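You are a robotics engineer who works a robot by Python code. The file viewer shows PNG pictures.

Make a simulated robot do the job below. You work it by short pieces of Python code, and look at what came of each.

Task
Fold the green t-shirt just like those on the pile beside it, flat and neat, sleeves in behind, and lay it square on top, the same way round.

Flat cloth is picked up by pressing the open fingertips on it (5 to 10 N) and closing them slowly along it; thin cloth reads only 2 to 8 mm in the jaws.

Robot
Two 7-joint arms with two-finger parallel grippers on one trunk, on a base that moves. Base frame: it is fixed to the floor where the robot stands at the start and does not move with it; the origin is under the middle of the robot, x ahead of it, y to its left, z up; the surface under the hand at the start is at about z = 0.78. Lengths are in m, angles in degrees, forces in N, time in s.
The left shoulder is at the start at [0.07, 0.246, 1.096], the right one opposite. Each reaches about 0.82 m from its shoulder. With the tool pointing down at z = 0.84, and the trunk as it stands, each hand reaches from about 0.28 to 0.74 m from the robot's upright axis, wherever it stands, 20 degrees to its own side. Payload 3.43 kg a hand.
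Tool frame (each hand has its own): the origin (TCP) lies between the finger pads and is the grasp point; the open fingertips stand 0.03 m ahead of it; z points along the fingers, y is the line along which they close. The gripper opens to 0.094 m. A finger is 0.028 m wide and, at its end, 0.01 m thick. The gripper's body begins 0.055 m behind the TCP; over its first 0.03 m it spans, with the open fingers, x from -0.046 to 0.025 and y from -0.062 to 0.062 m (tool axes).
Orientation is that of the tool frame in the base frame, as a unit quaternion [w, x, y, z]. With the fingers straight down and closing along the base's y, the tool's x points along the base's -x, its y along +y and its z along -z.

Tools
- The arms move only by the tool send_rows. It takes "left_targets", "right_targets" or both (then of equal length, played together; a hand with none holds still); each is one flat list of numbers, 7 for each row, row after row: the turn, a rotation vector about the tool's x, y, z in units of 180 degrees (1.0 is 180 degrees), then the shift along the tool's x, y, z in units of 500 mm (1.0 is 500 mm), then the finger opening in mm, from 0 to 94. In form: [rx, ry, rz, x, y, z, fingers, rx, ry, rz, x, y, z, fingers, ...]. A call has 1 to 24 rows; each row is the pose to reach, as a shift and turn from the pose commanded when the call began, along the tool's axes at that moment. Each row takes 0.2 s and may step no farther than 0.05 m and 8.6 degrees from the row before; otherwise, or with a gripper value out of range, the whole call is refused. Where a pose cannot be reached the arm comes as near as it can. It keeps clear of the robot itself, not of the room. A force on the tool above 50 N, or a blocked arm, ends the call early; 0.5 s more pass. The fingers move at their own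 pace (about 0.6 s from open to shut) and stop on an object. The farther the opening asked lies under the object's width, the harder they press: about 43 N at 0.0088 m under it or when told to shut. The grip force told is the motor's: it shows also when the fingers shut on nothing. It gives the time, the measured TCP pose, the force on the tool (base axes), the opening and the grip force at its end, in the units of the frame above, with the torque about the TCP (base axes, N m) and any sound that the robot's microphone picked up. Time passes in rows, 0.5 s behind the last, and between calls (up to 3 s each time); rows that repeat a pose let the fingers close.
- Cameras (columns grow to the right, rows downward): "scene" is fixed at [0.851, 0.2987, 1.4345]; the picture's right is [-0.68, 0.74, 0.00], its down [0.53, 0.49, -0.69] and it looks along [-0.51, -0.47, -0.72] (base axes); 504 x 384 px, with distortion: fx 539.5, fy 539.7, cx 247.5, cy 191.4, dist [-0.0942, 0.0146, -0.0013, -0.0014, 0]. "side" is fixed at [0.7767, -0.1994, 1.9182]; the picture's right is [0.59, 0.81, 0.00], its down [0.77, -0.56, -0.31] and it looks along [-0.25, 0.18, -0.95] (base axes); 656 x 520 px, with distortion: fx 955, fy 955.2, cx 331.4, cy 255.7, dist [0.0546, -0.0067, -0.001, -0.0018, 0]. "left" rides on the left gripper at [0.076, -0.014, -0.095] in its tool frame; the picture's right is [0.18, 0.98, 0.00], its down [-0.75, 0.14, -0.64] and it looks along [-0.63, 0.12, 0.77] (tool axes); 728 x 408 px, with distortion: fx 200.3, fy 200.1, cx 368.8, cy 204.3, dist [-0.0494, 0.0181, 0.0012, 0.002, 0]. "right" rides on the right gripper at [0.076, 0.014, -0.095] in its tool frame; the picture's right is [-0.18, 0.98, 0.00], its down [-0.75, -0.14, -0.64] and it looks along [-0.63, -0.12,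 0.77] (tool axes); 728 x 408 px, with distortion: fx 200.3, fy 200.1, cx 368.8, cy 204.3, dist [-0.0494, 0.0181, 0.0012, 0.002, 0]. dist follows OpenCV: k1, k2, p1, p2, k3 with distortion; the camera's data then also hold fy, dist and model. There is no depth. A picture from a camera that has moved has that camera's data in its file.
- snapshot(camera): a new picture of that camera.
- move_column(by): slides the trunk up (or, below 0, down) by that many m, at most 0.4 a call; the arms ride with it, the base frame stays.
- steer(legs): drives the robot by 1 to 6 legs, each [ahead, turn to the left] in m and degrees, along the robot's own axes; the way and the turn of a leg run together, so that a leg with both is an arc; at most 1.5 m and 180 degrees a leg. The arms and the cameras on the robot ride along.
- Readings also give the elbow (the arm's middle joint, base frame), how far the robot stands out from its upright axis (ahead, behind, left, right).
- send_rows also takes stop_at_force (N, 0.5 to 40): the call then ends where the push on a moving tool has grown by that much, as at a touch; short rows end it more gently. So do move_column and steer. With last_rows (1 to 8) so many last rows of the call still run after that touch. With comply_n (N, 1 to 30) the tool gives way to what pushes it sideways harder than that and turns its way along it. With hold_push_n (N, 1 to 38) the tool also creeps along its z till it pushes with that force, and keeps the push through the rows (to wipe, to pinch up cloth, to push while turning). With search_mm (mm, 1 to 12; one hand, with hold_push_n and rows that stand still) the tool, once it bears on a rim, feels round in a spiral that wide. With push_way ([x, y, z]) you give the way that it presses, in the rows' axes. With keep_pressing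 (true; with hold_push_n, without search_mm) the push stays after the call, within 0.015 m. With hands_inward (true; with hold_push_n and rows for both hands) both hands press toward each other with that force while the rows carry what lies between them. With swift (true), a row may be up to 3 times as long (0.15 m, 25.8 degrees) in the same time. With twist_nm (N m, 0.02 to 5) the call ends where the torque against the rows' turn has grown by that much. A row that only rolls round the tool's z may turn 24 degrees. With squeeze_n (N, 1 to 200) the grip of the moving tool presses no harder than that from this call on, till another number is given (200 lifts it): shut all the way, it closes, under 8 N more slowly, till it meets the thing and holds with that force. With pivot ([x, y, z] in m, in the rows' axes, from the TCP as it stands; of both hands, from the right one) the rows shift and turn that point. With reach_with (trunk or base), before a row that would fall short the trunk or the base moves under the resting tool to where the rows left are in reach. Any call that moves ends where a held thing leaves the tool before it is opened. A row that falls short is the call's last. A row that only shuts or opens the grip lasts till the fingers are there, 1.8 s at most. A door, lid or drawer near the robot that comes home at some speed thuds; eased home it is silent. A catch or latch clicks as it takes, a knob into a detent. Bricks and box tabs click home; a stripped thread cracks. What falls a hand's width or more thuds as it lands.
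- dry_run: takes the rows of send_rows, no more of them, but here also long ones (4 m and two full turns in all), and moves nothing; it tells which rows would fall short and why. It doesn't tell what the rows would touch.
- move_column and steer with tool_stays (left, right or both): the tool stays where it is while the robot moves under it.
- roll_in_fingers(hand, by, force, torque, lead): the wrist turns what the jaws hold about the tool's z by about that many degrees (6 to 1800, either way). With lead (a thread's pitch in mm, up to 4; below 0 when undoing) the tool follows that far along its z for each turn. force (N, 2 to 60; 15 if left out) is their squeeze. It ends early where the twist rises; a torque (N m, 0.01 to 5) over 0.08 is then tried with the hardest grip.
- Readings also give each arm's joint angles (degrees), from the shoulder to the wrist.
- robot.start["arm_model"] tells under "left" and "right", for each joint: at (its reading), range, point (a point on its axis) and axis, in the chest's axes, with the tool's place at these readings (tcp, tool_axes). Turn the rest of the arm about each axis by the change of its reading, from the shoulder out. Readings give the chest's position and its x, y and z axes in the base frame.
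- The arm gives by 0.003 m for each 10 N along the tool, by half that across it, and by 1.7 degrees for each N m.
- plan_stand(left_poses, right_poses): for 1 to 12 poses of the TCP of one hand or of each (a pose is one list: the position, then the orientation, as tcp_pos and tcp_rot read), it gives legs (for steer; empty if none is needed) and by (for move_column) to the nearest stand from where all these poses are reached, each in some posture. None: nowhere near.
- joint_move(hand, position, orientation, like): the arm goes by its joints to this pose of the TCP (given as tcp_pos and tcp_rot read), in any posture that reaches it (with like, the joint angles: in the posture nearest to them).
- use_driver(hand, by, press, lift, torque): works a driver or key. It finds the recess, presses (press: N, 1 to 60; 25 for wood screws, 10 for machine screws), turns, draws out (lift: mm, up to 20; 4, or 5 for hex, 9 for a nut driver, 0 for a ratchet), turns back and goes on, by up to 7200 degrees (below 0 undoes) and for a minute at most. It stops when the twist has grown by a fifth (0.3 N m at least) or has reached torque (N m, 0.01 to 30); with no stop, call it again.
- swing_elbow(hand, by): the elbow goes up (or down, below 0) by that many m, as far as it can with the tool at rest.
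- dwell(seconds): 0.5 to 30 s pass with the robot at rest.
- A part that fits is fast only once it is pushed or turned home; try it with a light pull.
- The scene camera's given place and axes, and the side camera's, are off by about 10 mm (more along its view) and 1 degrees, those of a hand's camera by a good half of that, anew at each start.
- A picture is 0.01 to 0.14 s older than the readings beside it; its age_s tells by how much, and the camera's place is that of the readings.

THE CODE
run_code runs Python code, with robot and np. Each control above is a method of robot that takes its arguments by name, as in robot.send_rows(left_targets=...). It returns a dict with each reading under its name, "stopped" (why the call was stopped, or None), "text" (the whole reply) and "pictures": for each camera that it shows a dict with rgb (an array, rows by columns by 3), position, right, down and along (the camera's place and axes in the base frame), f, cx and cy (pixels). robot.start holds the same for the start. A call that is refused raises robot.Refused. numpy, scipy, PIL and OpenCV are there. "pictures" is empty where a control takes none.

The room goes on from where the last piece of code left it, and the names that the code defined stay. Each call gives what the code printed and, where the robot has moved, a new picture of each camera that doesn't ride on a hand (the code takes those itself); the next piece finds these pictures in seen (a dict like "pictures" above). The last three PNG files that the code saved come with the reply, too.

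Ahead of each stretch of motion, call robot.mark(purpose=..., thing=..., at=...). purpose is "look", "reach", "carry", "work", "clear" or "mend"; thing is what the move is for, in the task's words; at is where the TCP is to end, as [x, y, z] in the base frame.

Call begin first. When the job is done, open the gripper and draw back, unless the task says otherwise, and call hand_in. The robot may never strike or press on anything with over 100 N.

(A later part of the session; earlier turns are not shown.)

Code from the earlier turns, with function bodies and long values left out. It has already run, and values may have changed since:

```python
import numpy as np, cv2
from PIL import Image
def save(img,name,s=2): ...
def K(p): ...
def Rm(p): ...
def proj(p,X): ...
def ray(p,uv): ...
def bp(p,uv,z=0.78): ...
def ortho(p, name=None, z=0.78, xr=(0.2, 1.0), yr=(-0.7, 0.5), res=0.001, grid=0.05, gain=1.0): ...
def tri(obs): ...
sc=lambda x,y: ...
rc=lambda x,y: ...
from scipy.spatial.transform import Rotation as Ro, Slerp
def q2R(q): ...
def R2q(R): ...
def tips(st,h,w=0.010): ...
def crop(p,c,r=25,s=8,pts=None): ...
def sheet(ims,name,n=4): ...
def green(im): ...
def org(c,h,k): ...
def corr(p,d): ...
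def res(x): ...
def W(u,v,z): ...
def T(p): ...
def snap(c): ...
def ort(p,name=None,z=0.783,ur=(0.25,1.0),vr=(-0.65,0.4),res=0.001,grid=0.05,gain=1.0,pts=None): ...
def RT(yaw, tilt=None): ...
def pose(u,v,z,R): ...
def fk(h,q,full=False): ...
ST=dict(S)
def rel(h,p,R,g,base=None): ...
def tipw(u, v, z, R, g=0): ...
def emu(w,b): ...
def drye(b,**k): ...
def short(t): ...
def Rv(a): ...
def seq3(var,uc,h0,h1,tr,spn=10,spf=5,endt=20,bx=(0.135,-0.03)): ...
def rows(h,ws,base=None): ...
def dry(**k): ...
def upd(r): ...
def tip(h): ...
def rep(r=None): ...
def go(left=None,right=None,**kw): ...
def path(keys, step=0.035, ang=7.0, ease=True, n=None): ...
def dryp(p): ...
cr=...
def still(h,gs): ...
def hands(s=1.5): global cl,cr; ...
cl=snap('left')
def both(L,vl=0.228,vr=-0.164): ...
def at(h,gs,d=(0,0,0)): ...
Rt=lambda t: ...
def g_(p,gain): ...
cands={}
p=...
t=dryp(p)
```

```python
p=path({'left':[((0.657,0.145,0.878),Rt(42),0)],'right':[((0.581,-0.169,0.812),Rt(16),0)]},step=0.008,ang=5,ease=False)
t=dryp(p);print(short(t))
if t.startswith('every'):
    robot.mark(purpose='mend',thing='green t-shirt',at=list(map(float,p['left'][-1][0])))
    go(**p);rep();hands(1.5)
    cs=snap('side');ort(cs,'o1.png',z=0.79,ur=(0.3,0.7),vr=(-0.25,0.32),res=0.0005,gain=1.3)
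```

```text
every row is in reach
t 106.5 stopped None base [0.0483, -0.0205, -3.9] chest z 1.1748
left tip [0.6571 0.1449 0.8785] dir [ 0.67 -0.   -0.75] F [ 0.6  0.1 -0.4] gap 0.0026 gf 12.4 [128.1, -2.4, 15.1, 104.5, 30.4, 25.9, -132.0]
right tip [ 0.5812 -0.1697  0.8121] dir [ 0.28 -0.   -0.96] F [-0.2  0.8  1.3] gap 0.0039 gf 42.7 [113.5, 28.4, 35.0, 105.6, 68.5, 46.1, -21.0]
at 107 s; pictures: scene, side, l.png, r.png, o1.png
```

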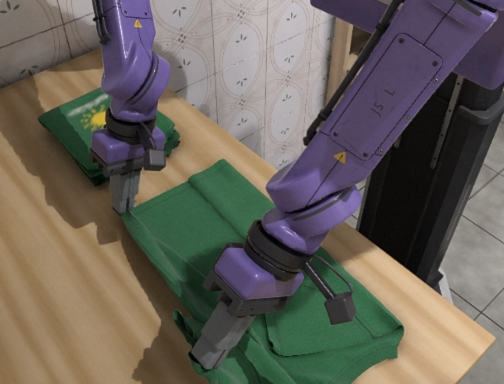

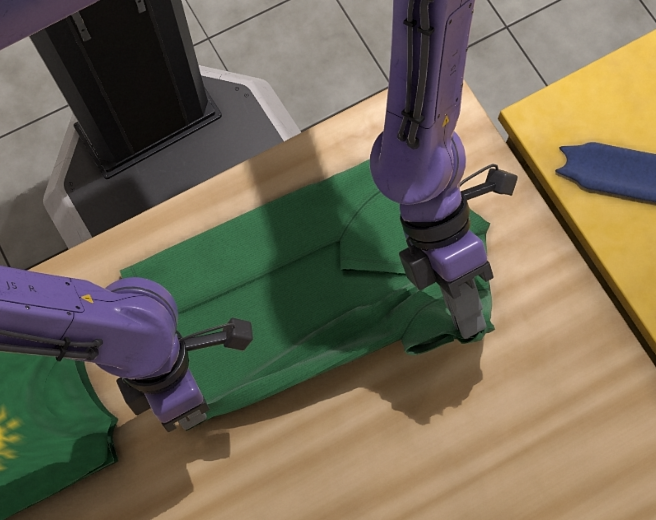

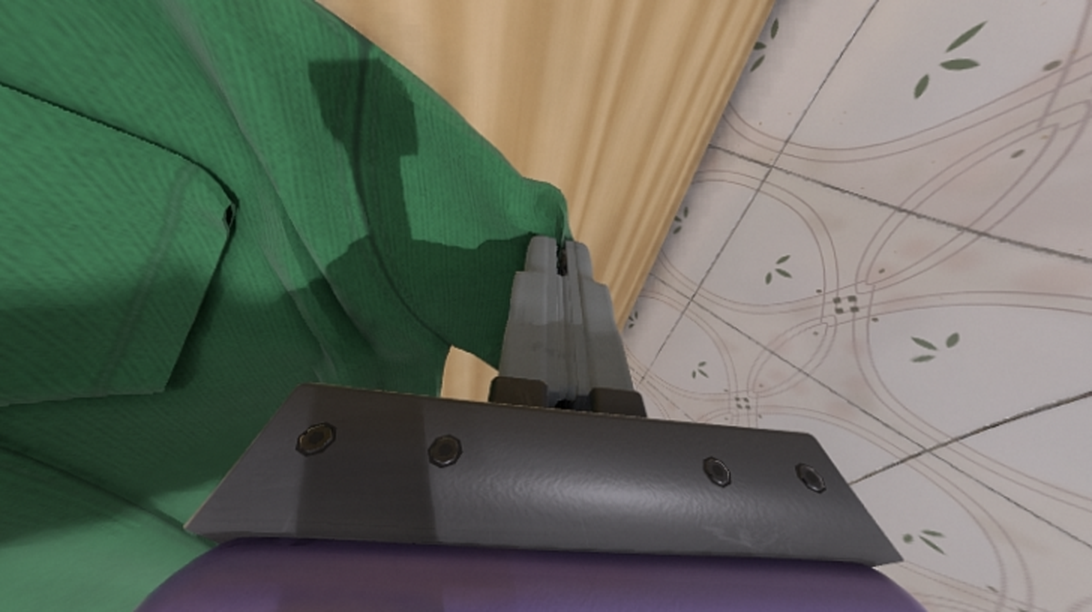

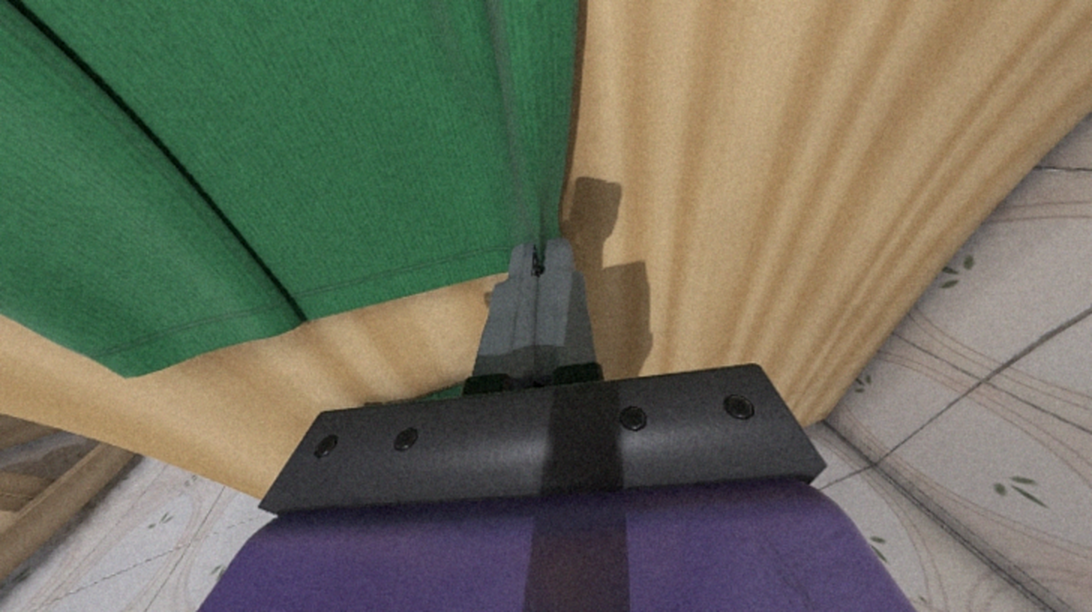

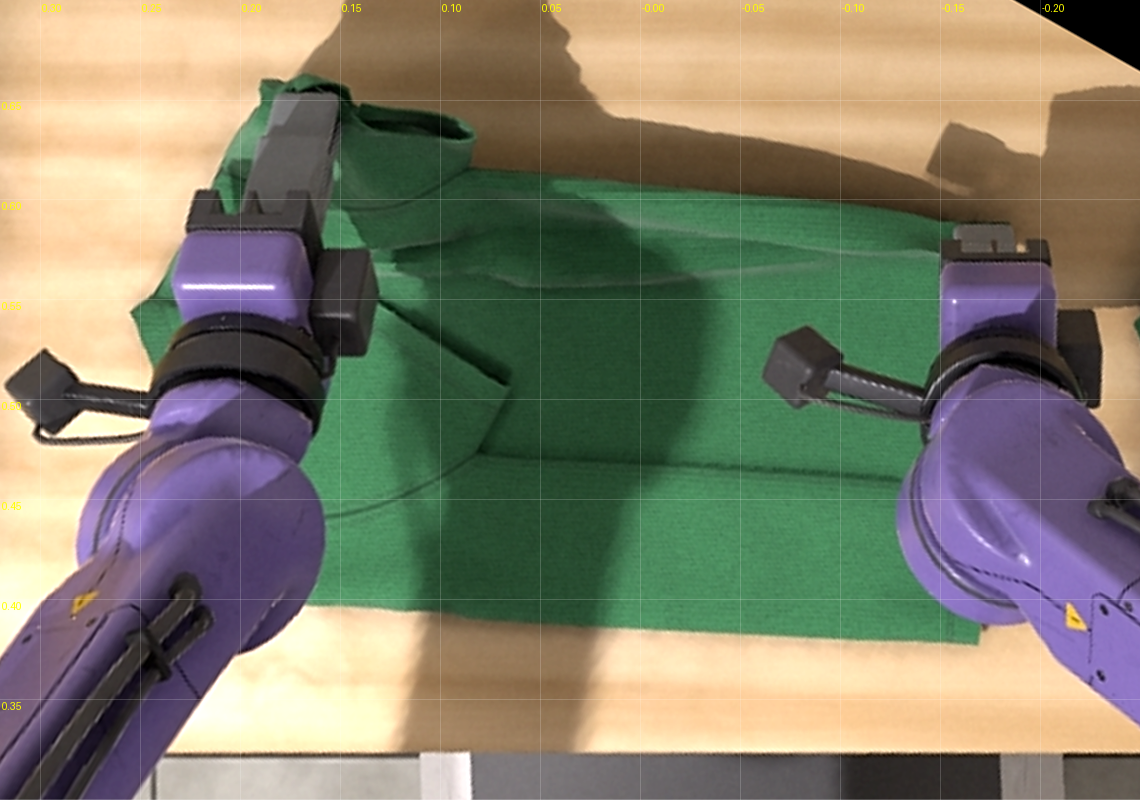

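```python
p=path({'left':[((0.615,0.146,0.897),Rt(42),0),((0.565,0.150,0.902),Rt(43),0),((0.515,0.155,0.868),Rt(45),0),((0.487,0.158,0.82),Rt(45),0)],'right':[((0.572,-0.169,0.820),Rt(22),0),((0.555,-0.168,0.824),Rt(30),0),((0.535,-0.166,0.817),Rt(39),0),((0.521,-0.165,0.805),Rt(45),0)]},step=0.016,ang=4)
t=dryp(p);print(short(t))
if t.startswith('every'):
    robot.mark(purpose='work',thing='green t-shirt',at=list(map(float,p['left'][-1][0])))
    go(**p);rep();hands(1.5)
    cs=snap('side');ort(cs,'o1.png',z=0.79,ur=(0.3,0.7),vr=(-0.25,0.32),res=0.0005,gain=1.3)
```

```text
every row is in reach
t 110.2 stopped None base [0.0483, -0.0205, -3.9] chest z 1.175
left tip [0.4873 0.1571 0.8195] dir [ 0.71  0.   -0.71] F [1.  0.  0.5] gap 0.0026 gf 12.0 [121.5, -2.0, 16.1, 132.7, -1.6, 67.8, -121.5]
right tip [ 0.5206 -0.1648  0.8052] dir [ 0.7  -0.01 -0.71] F [-0.3  1.1  1.4] gap 0.0039 gf 42.8 [108.1, 25.0, 27.7, 127.8, -3.8, 76.6, 28.1]
at 110 s; pictures: scene, side, l.png, r.png, o1.png
```

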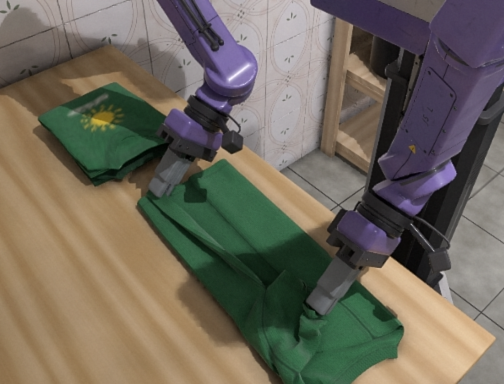

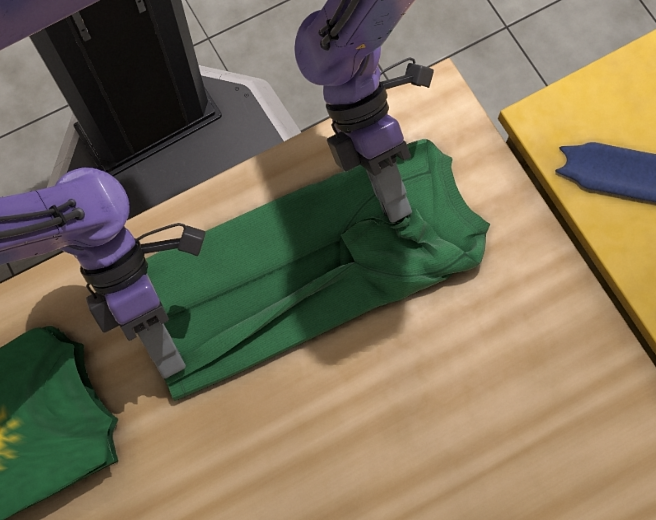

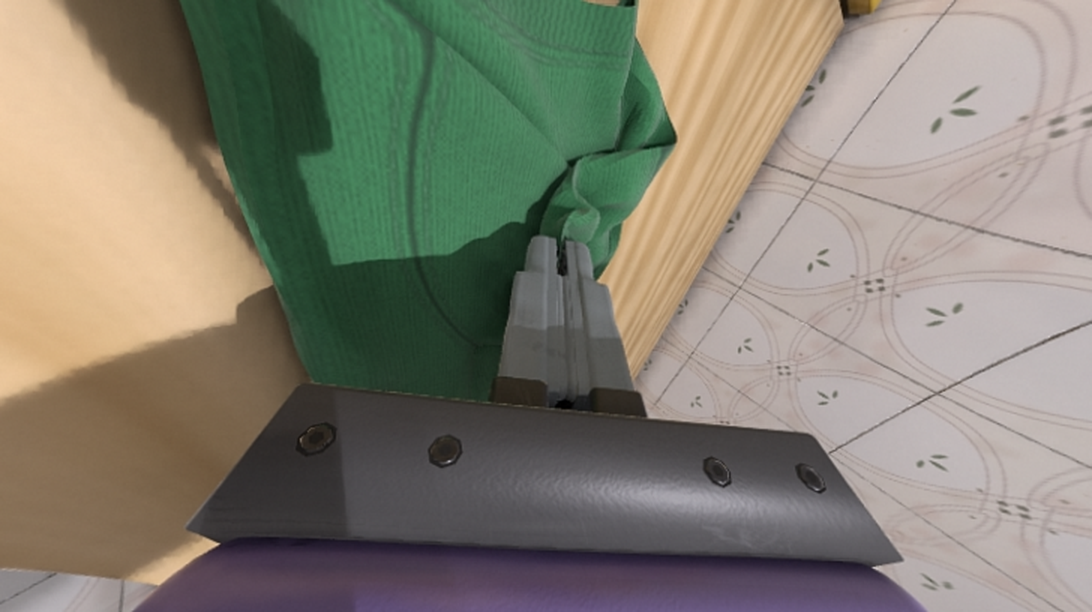

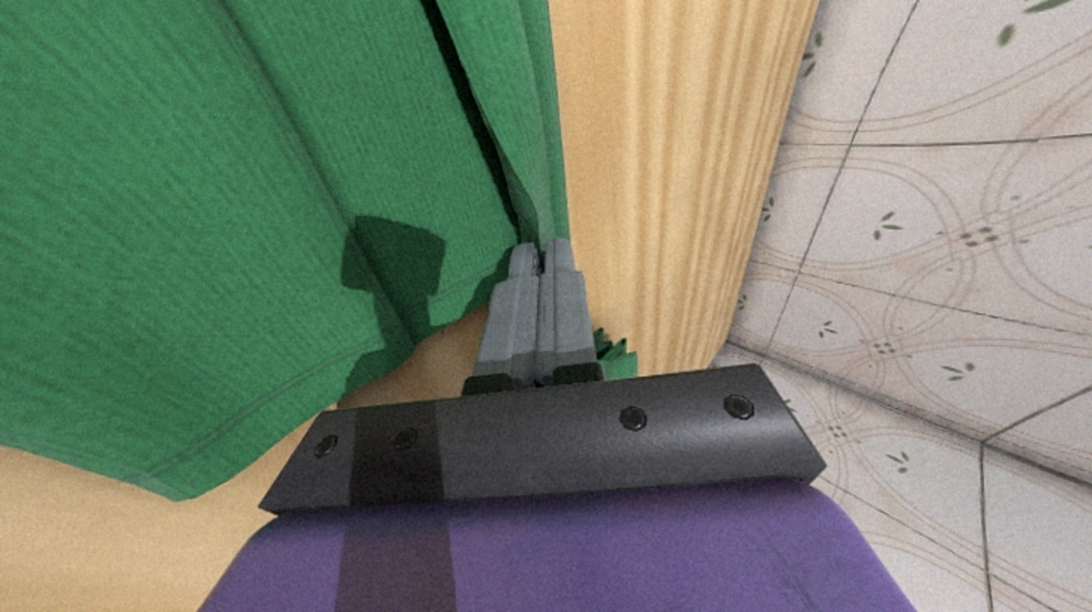

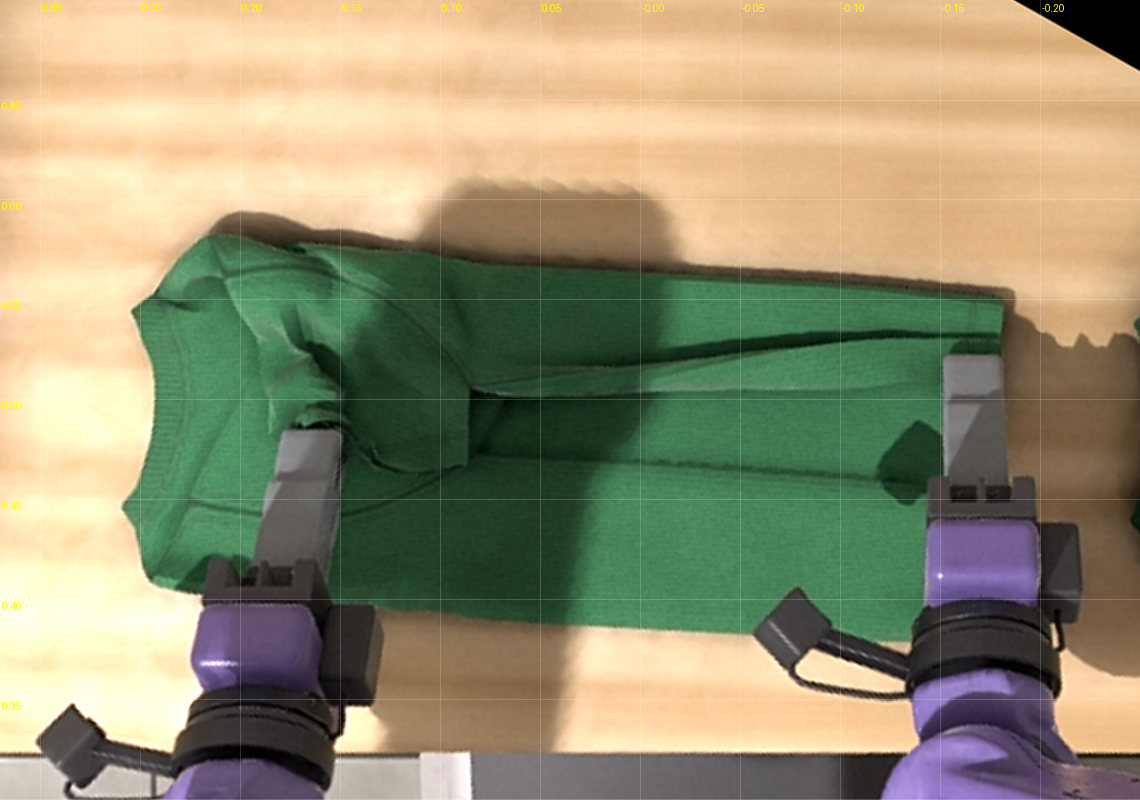

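```python
p=path({'left':[((0.477,0.159,0.811),Rt(45),0)],'right':[((0.518,-0.166,0.802),Rt(45),0)]},step=0.006,ease=False)
go(**p)
robot.mark(purpose='clear',thing='green t-shirt',at=list(map(float,W(0.43,0.159,0.88))))
op={h:still(h,[20]) for h in('left','right')}
p=path({'left':[((0.457,0.159,0.823),Rt(42),24),((0.445,0.159,0.86),Rt(30),26)],'right':[((0.495,-0.166,0.812),Rt(42),24),((0.47,-0.166,0.85),Rt(30),26)]},step=0.015)
p={h:op[h]+[(a,b_,max(g,22)) for a,b_,g in p[h]] for h in p}
t=dryp(p);print(short(t))
if t.startswith('every'):
    go(**p);rep();hands(1.5)
    cs=snap('side');ort(cs,'o1.png',z=0.79,ur=(0.3,0.7),vr=(-0.25,0.32),res=0.0005,gain=1.3)
```

```text
every row is in reach
t 113.9 stopped None base [0.0483, -0.0205, -3.9] chest z 1.1749
left tip [0.4445 0.1585 0.8608] dir [ 0.5   0.   -0.86] F [ 0.7 -0.1 -0.2] gap 0.0244 gf 0.1 [138.6, 3.8, 19.4, 141.2, 21.3, 42.0, -127.3]
right tip [ 0.4698 -0.1665  0.85  ] dir [ 0.5  -0.   -0.87] F [-0.7  0.2  1.3] gap 0.0268 gf 0.1 [122.2, 32.8, 30.1, 138.4, 23.3, 64.5, 16.2]
at 114 s; pictures: scene, side, l.png, r.png, o1.png
```

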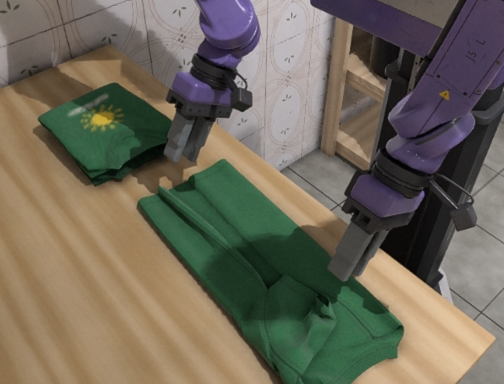

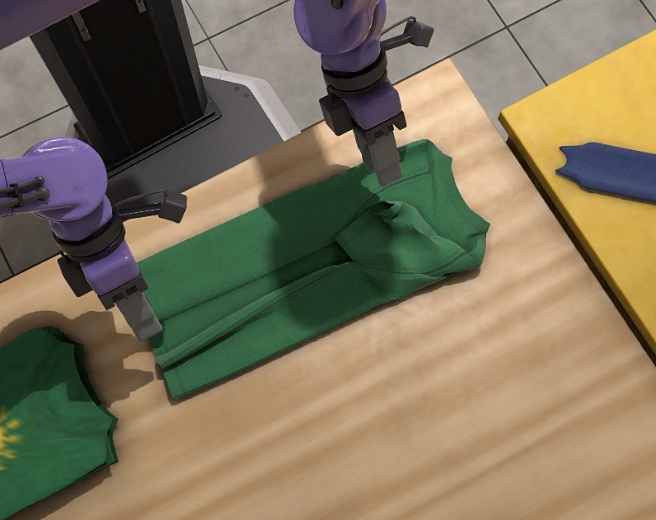

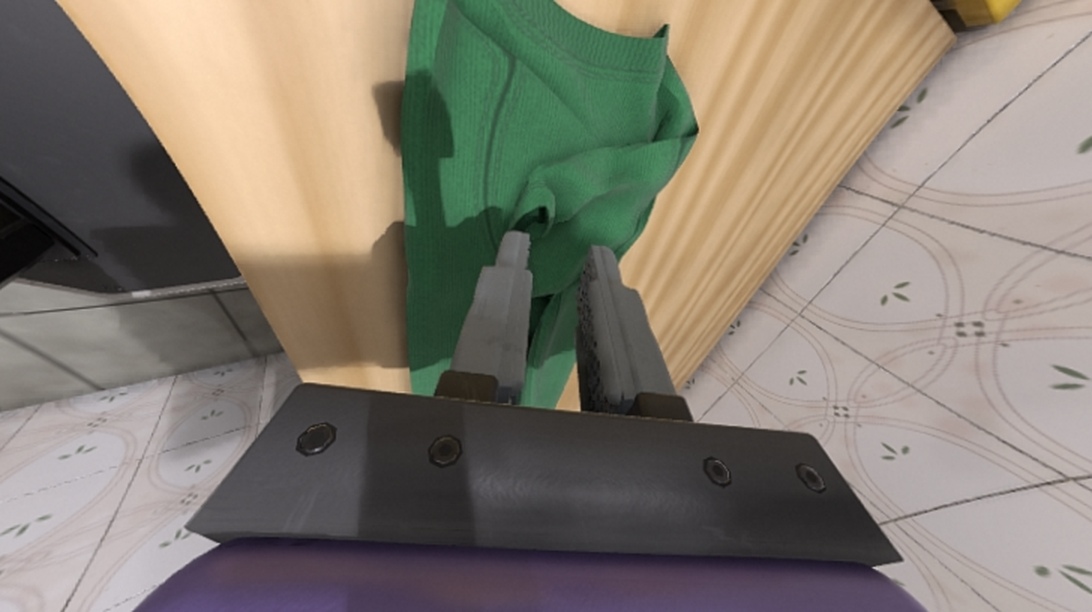

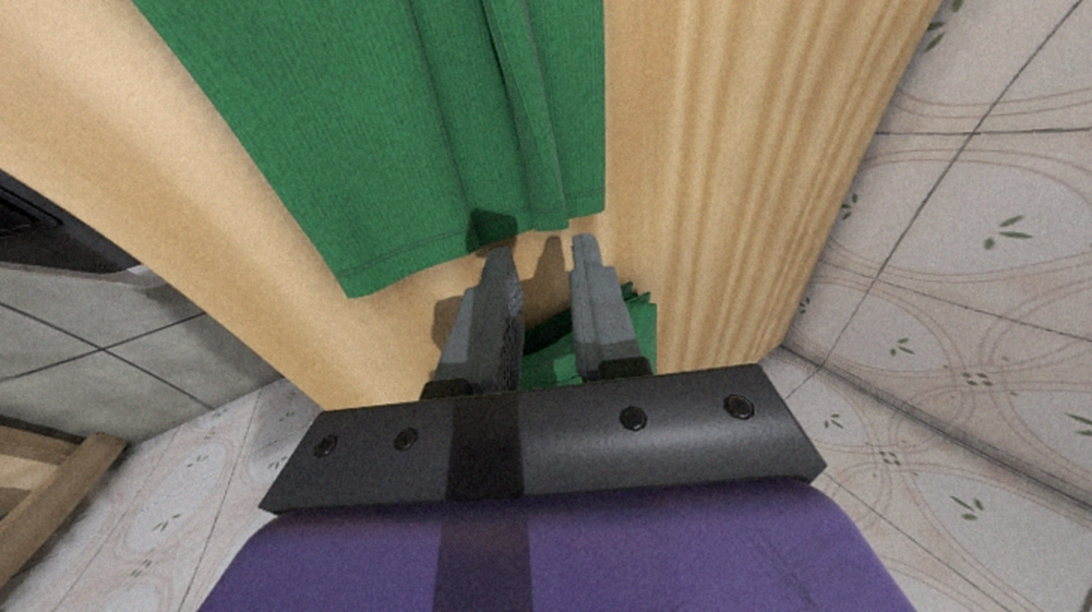

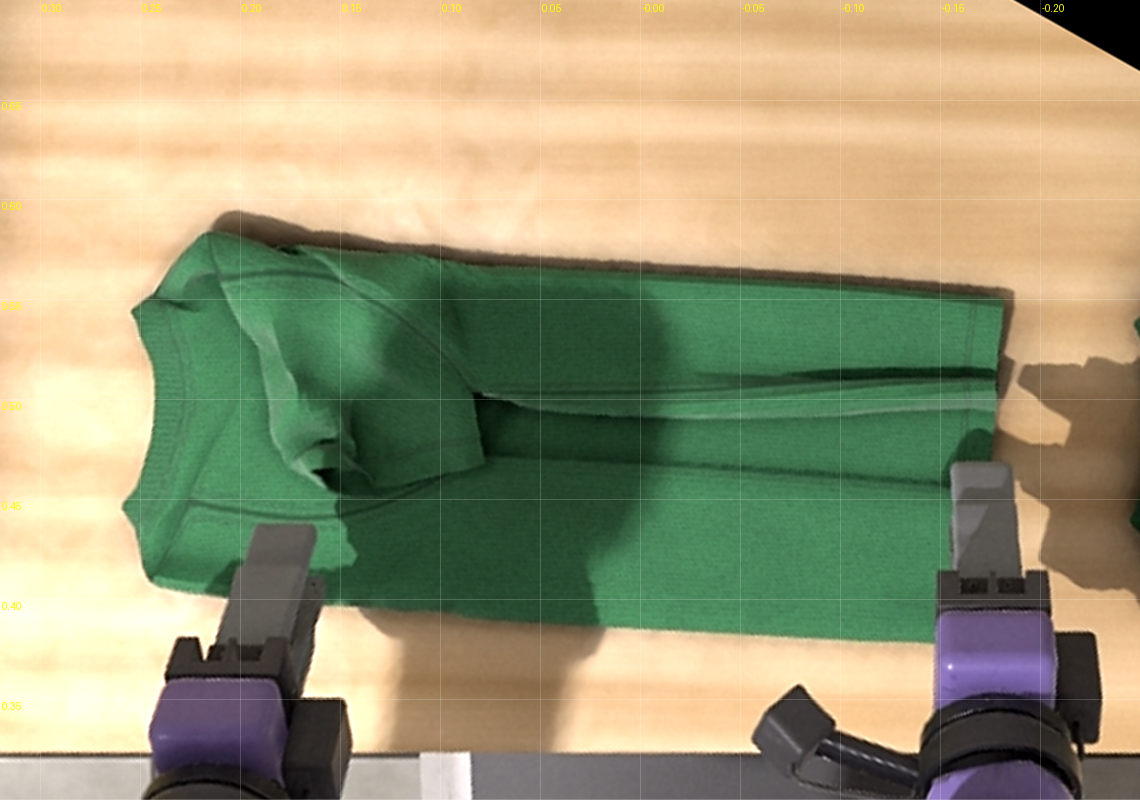

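```python
sc_=snap('scene')
sheet([crop(g_(cs,1.6),(410,215),r=85,s=4),crop(g_(sc_,1.7),(320,310),r=85,s=4),crop(g_(cs,1.6),(225,330),r=85,s=4),crop(g_(sc_,1.7),(205,235),r=85,s=4)],'o1.png',2)
sheet([crop(g_(cl,1.3),(380,110),r=100,s=3),crop(g_(cr,1.8),(350,100),r=100,s=3)],'o2.png',2)
```

```text
at 114 s; pictures: o1.png, o2.png
```

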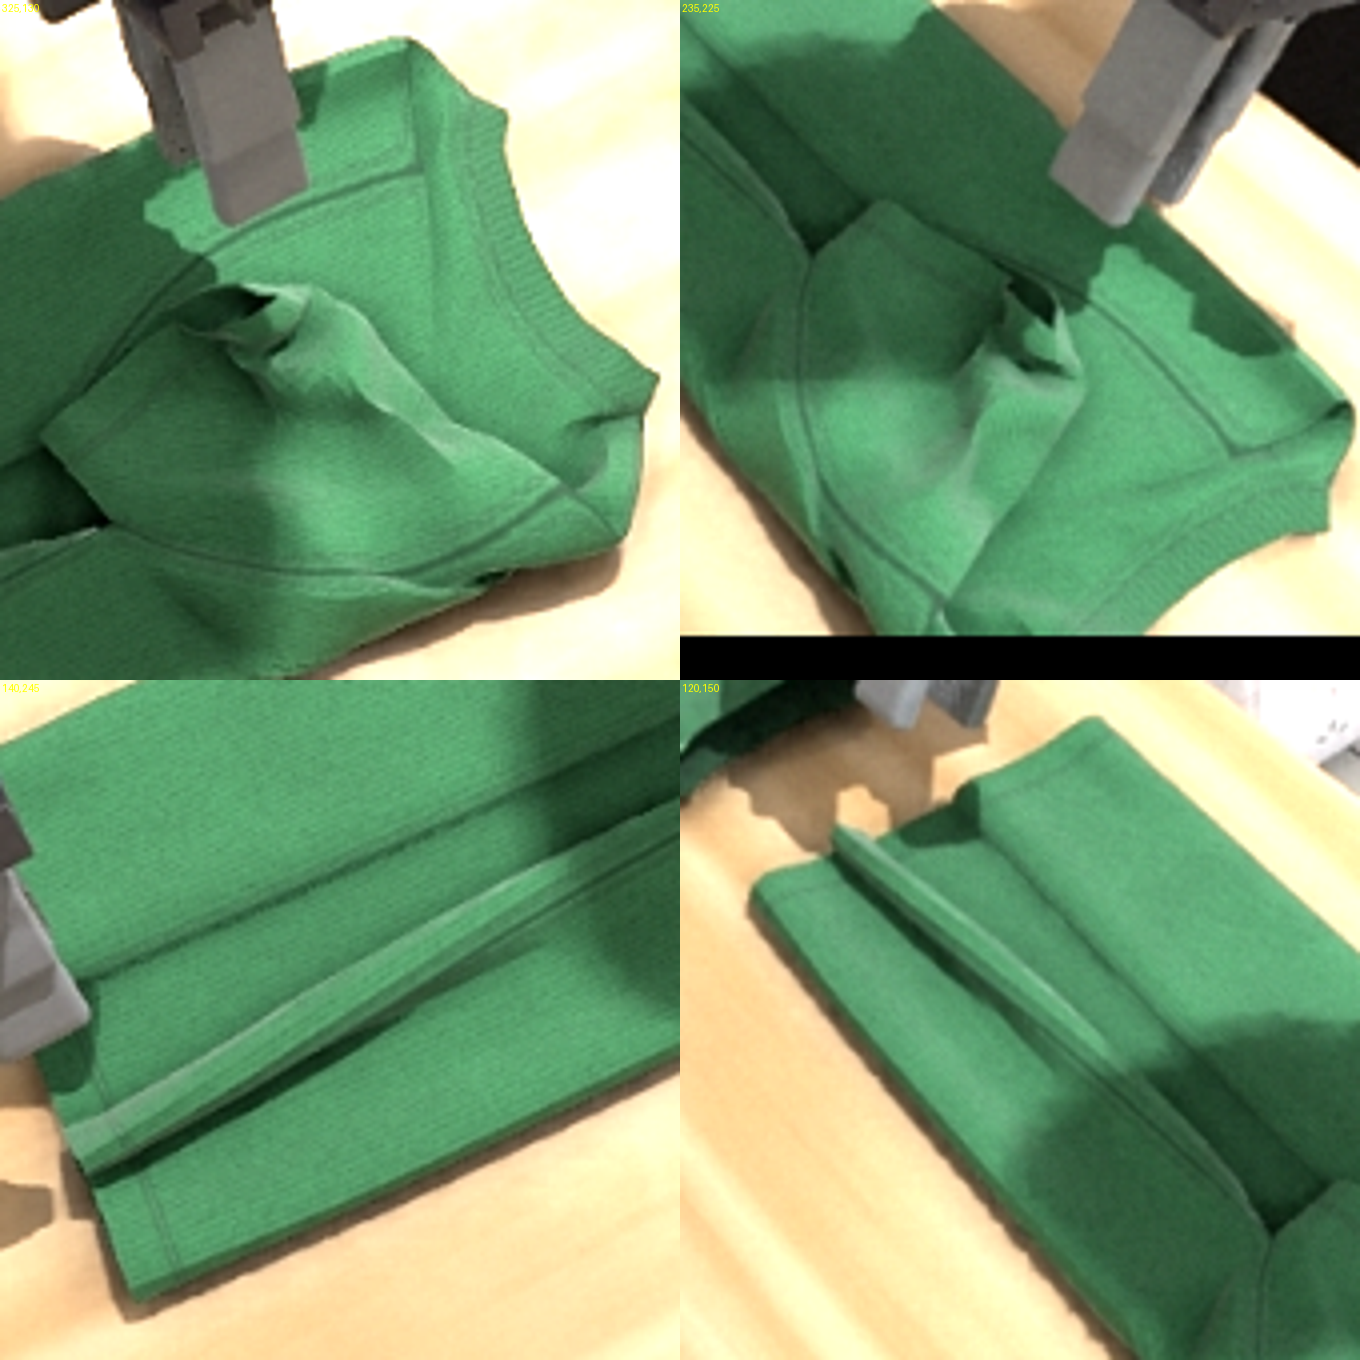

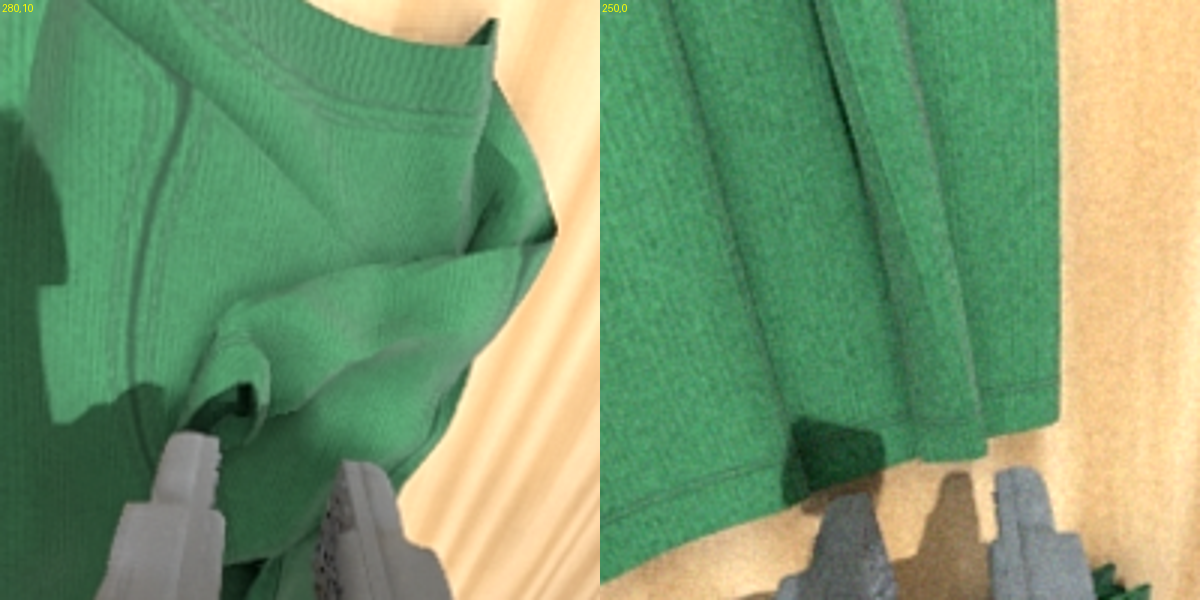

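```python
f=lambda o,x,y,s=4:(o[0]+x/s-.5,o[1]+y/s-.5)
print('curl corner',T(tri([(cs,f((140,245),88,1172-680)),(sc_,f((120,150),835-680,825-680)),(cr,f((250,0),988-600,456,3))])[0]))
print('fold2 hem',T(tri([(cs,f((140,245),138,1300-680)),(sc_,f((120,150),752-680,895-680)),(cr,f((250,0),1058-600,422,3))])[0]))
print('fold1 hem',T(tri([(sc_,f((120,150),1097-680,718-680)),(cr,(351/1.5,297/1.5))])[0]))
for n,a,b_ in [('underarm',(42,436),(882,202)),('armpit',(110,522),(810,258)),('slv1',(308,290),(1083,378)),('slv2',(180,330),(1008,283)),('slv3',(275,297),(1055,325)),('shoulderN',(405,38),(1350,405)),('colN',(505,112),(1328,530)),('seam',(560,487),(945,600))]:
    X,e=tri([(cs,f((325,130),*a)),(sc_,f((235,225),b_[0]-680,b_[1]))]);print(n,T(X).round(4),e)
X,e=tri([(cs,f((325,130),625,538)),(cl,f((280,10),556,237,3))]);print('shF',T(X).round(4),e)
X,e=tri([(cs,f((325,130),658,376)),(cl,f((280,10),496,19,3))]);print('colF',T(X).round(4),e)
```

```text
curl corner [ 0.51018353 -0.17712339  0.80348143]
fold2 hem [ 0.54897665 -0.18240828  0.78775662]
fold1 hem [ 0.37625226 -0.1717311   0.78735718]
underarm [0.4696 0.0784 0.7927] [array([-0. , -0.2]), array([-0.1,  0.1])]
armpit [0.506  0.0817 0.7978] [array([0.1, 0.7]), array([ 0.6, -0.3])]
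slv1 [0.4677 0.1739 0.7911] [array([-0. , -0.1]), array([-0.,  0.])]
slv2 [0.4608 0.1321 0.7936] [array([-0.,  0.]), array([ 0.1, -0. ])]
slv3 [0.4694 0.1597 0.8084] [array([-0.1, -0.4]), array([-0.3,  0.2])]
shoulderN [0.4117 0.2417 0.7965] [array([-0. ,  0.4]), array([ 0.4, -0.1])]
colN [0.4431 0.262  0.7792] [array([-0. ,  0.2]), array([ 0.2, -0.1])]
seam [0.5636 0.2043 0.8065] [array([-0. , -0.1]), array([-0.,  0.])]
shF [0.5857 0.212  0.803 ] [array([-1.5,  0.4]), array([ 1.4, -1.7])]
colF [0.543  0.2574 0.7839] [array([ 0.9, -0.5]), array([-1. ,  1.8])]
at 114 s; pictures: none, as the robot has not moved
```

```python
p=path({'left':[((0.50,0.165,0.845),Rt(32),6),((0.545,0.166,0.822),Rt(32),0),((0.535,0.166,0.803),Rt(32),0),((0.49,0.168,0.800),Rt(32),0),((0.445,0.168,0.798),Rt(32),0),((0.435,0.168,0.82),Rt(28),0),((0.44,0.168,0.86),Rt(24),0)],
        'right':[((0.515,-0.14,0.84),Rt(28),6),((0.548,-0.125,0.815),Rt(28),0),((0.538,-0.122,0.797),Rt(28),0),((0.505,-0.122,0.795),Rt(28),0),((0.472,-0.122,0.791),Rt(28),0),((0.462,-0.122,0.81),Rt(26),0),((0.465,-0.13,0.85),Rt(20),0)]},step=0.016)
t=dryp(p);print(len(p['left']),short(t))
if t.startswith('every'):
    robot.mark(purpose='work',thing='green t-shirt',at=list(map(float,p['right'][-1][0])))
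    go(**p);rep();hands(1.5)
    cs=snap('side');ort(cs,'o1.png',z=0.79,ur=(0.3,0.7),vr=(-0.25,0.32),res=0.0005,gain=1.3)
```

```text
20 every row is in reach
t 118.4 stopped None base [0.0483, -0.0205, -3.9] chest z 1.1746
left tip [0.4403 0.1681 0.8599] dir [ 0.4   0.   -0.91] F [ 0.3 -0.1 -0.2] gap 0.0 gf 29.5 [141.6, 3.7, 17.0, 139.6, 31.0, 29.9, -130.9]
right tip [ 0.4645 -0.1301  0.8504] dir [ 0.35  0.01 -0.94] F [-0.4  0.3  0.7] gap 0.0 gf 33.2 [120.5, 29.3, 38.1, 132.1, 45.8, 59.5, 5.6]
at 118 s; pictures: scene, side, l.png, r.png, o1.png
```

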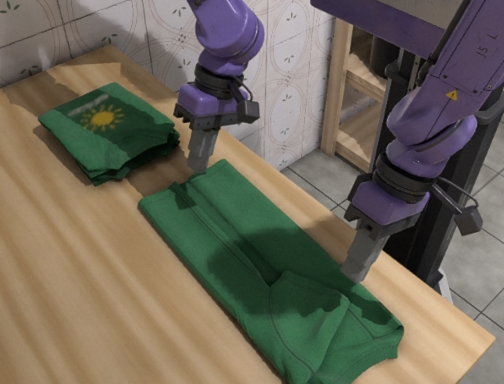

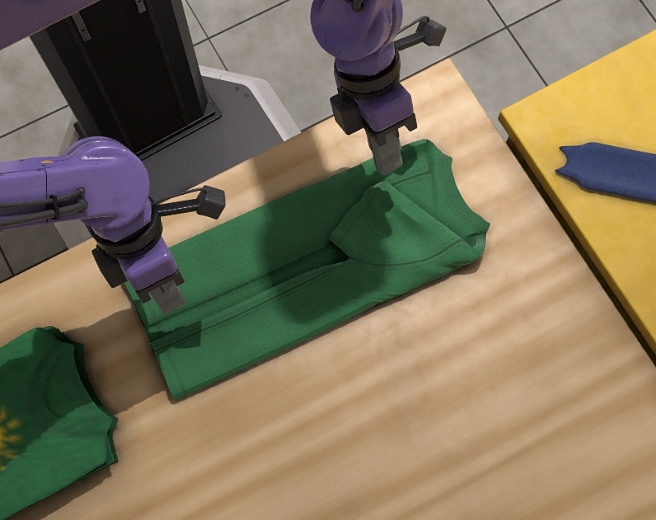

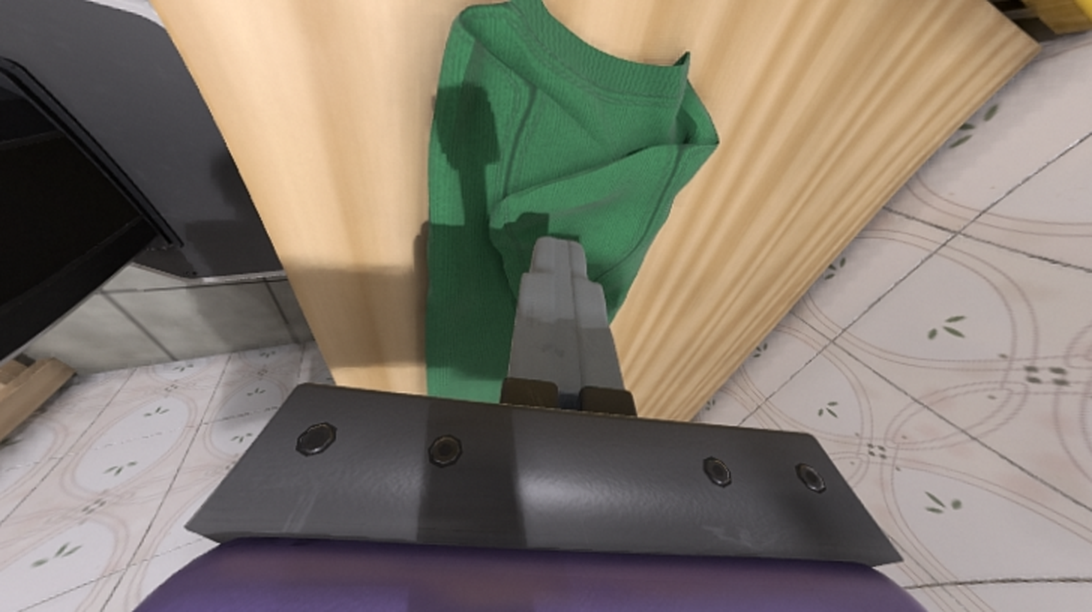

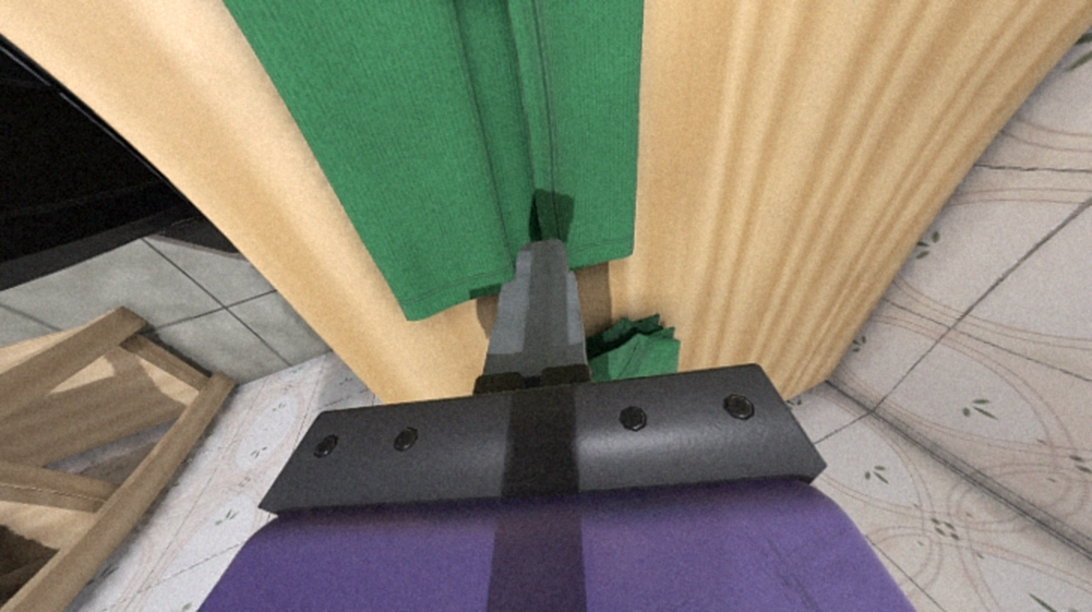

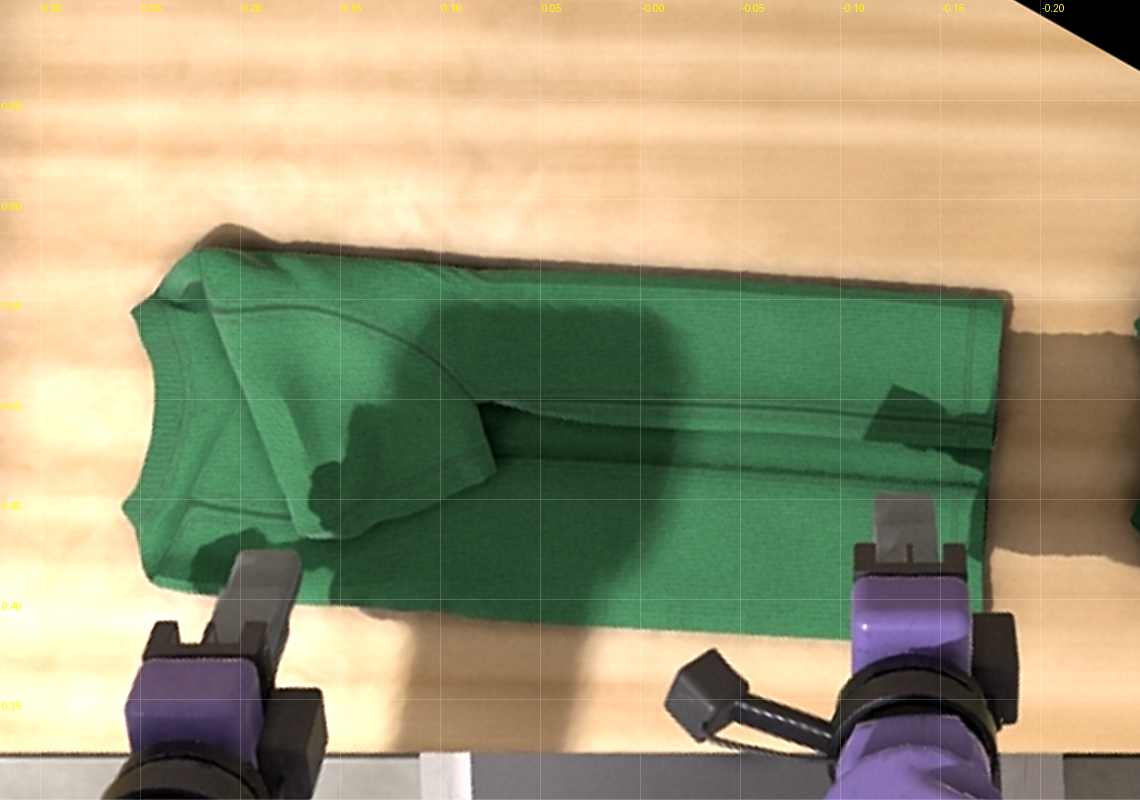

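```python
def basenow(): 
    x_,y_,h_=ST['robot x, y, heading'];return np.array([x_,y_,0.]),h_
def emuturn(w,dh,fwd=0.0):
    c,h_=basenow();Rb=Ro.from_euler('z',-dh,degrees=True);d=np.array([np.cos(np.radians(h_+dh)),np.sin(np.radians(h_+dh)),0])*fwd
    return (c+Rb.apply(w[0]-c-d),Rb*w[1],w[2])
A=3.7
Rz=lambda a:Ro.from_euler('z',a,degrees=True)
def R3(h,sp,t): return Rz(-A)*Rv(-t)*(RT(180,(0,-sp,0)) if h=='left' else RT(0,(0,sp,0)))
def try3(dh0,dh1,spn,spf,endt):
    out={}
    for h,u,v,sp in(('left',0.396,-0.152,spn),('right',0.535,-0.161,spf)):
        mid=tipw(0.43,0.03,0.87,RT(135,(0,-10,0))) if h=='left' else tipw(0.52,-0.17,0.87,RT(45))
        out[h]=[emuturn(mid,dh0/2),emuturn(tipw(u,v,0.85,R3(h,sp,0)),dh0),emuturn(tipw(u,v,0.783,R3(h,sp,0)),dh0),emuturn(tipw(u+0.006,v+0.09,0.89,R3(h,sp,0)),dh0),emuturn(tipw(u+0.012,v+0.185,0.96,R3(h,sp,0)),dh0),emuturn(tipw(u+0.012,v+0.185,0.96,R3(h,sp,0)),dh1),emuturn(tipw(u+0.018,v+0.28,0.89,R3(h,sp,endt/2)),dh1),emuturn(tipw(u+0.023,v+0.36,0.805,R3(h,sp,endt)),dh1),emuturn(tipw(u+0.026,v+0.41,0.80,R3(h,sp,endt/2)),dh1),emuturn(tipw(u+0.026,v+0.41,0.86,R3(h,sp,0)),dh1)]
    return short(dry(**out))
for a in [(0,0,5,0,0),(8,8,5,0,0),(8,8,10,5,0),(12,12,10,5,0),(12,12,5,0,0),(0,25,5,0,20),(0,25,10,5,20),(0,30,0,0,30),(0,30,5,5,30)]:
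    print(a,try3(*a))
```

```text
(0, 0, 5, 0, 0) R:8, 9, 10:the arm would meet the robot's body; short by 0.052 m and 0.0 degrees
(8, 8, 5, 0, 0) R:9, 10:the arm would meet the robot's body; short by 0.046 m and 0.0 degrees
(8, 8, 10, 5, 0) R:8, 9, 10:joint 2 at its end (1 is at the shoulder); short by 0.007 m and 0.0 degrees
(12, 12, 10, 5, 0) L:3:the arm would meet the robot's body; short by 0.011 m and 0.0 degrees | R:9, 10:joint 2 at its end (1 is at the shoulder); short by 0.031 m and 0.0 degrees
(12, 12, 5, 0, 0) L:3:the arm would meet the robot's body; short by 0.022 m and 0.0 degrees | R:9, 10:the arm would meet the robot's body; short by 0.021 m and 0.0 degrees
(0, 25, 5, 0, 20) every row is in reach
(0, 25, 10, 5, 20) every row is in reach
(0, 30, 0, 0, 30) L:8, 9:joint 7 at its end (1 is at the shoulder); short by 0.035 m and 5.0 degrees
(0, 30, 5, 5, 30) L:8, 9:joint 7 at its end (1 is at the shoulder); short by 0.023 m and 3.0 degrees
at 118 s; pictures: scene, side
```

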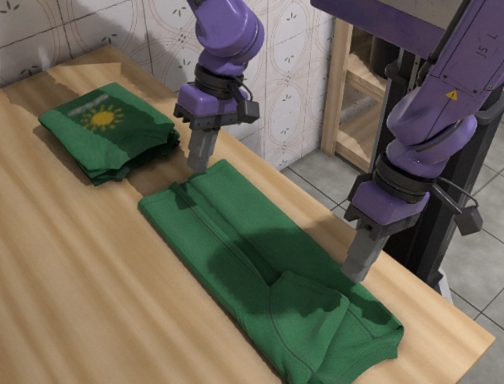

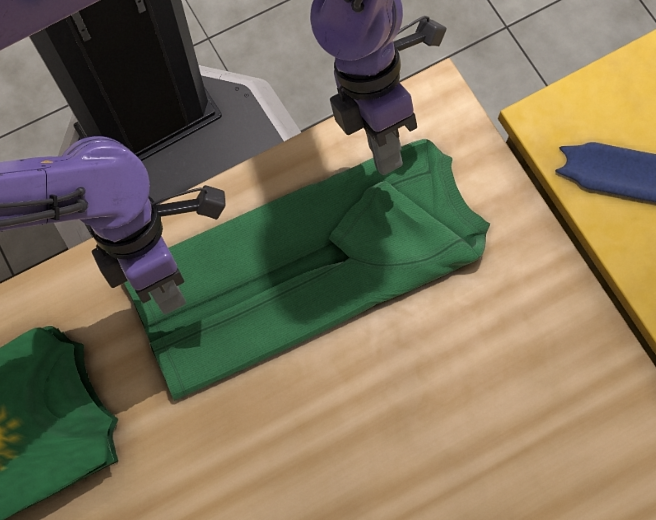

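```python
p=path({'left':[((0.425,0.03,0.875),RT(135,(0,-12,0)),20),((0.398,-0.135,0.85),R3('left',5,0),34),((0.396,-0.150,0.803),R3('left',5,0),34)],
        'right':[((0.53,-0.17,0.87),RT(45,(0,-8,0)),20),((0.54,-0.162,0.85),R3('right',0,0),34),((0.535,-0.158,0.803),R3('right',0,0),34)]},step=0.03,ang=7)
t=dryp(p);print(len(p['left']),short(t))
if t.startswith('every'):
    robot.mark(purpose='reach',thing='green t-shirt',at=list(map(float,p['left'][-1][0])))
    go(**p);rep();hands(1.5)
    ort(cl,'a.png',z=0.788,ur=(0.32,0.5),vr=(-0.25,-0.07),res=0.0003,gain=1.3);ort(cr,'b.png',z=0.788,ur=(0.44,0.62),vr=(-0.25,-0.07),res=0.0003,gain=1.6)
    sheet([Image.open('a.png'),Image.open('b.png')],'o1.png',2);hands(1.5)
```

```text
18 every row is in reach
t 122.5 stopped None base [0.0483, -0.0205, -3.9] chest z 1.1744
left tip [ 0.3957 -0.1505  0.8032] dir [ 0.09 -0.01 -1.  ] F [0.6 0.2 0.5] gap 0.0341 gf 0.0 [103.2, -19.6, 55.7, 88.7, 83.5, 62.1, -100.5]
right tip [ 0.5358 -0.1584  0.803 ] dir [ 0.   -0.01 -1.  ] F [-0.4 -0.2  1. ] gap 0.0341 gf 0.1 [103.2, 33.9, 48.6, 101.3, 77.6, 64.9, 50.2]
at 122 s; pictures: scene, side, o1.png, l.png, r.png
```

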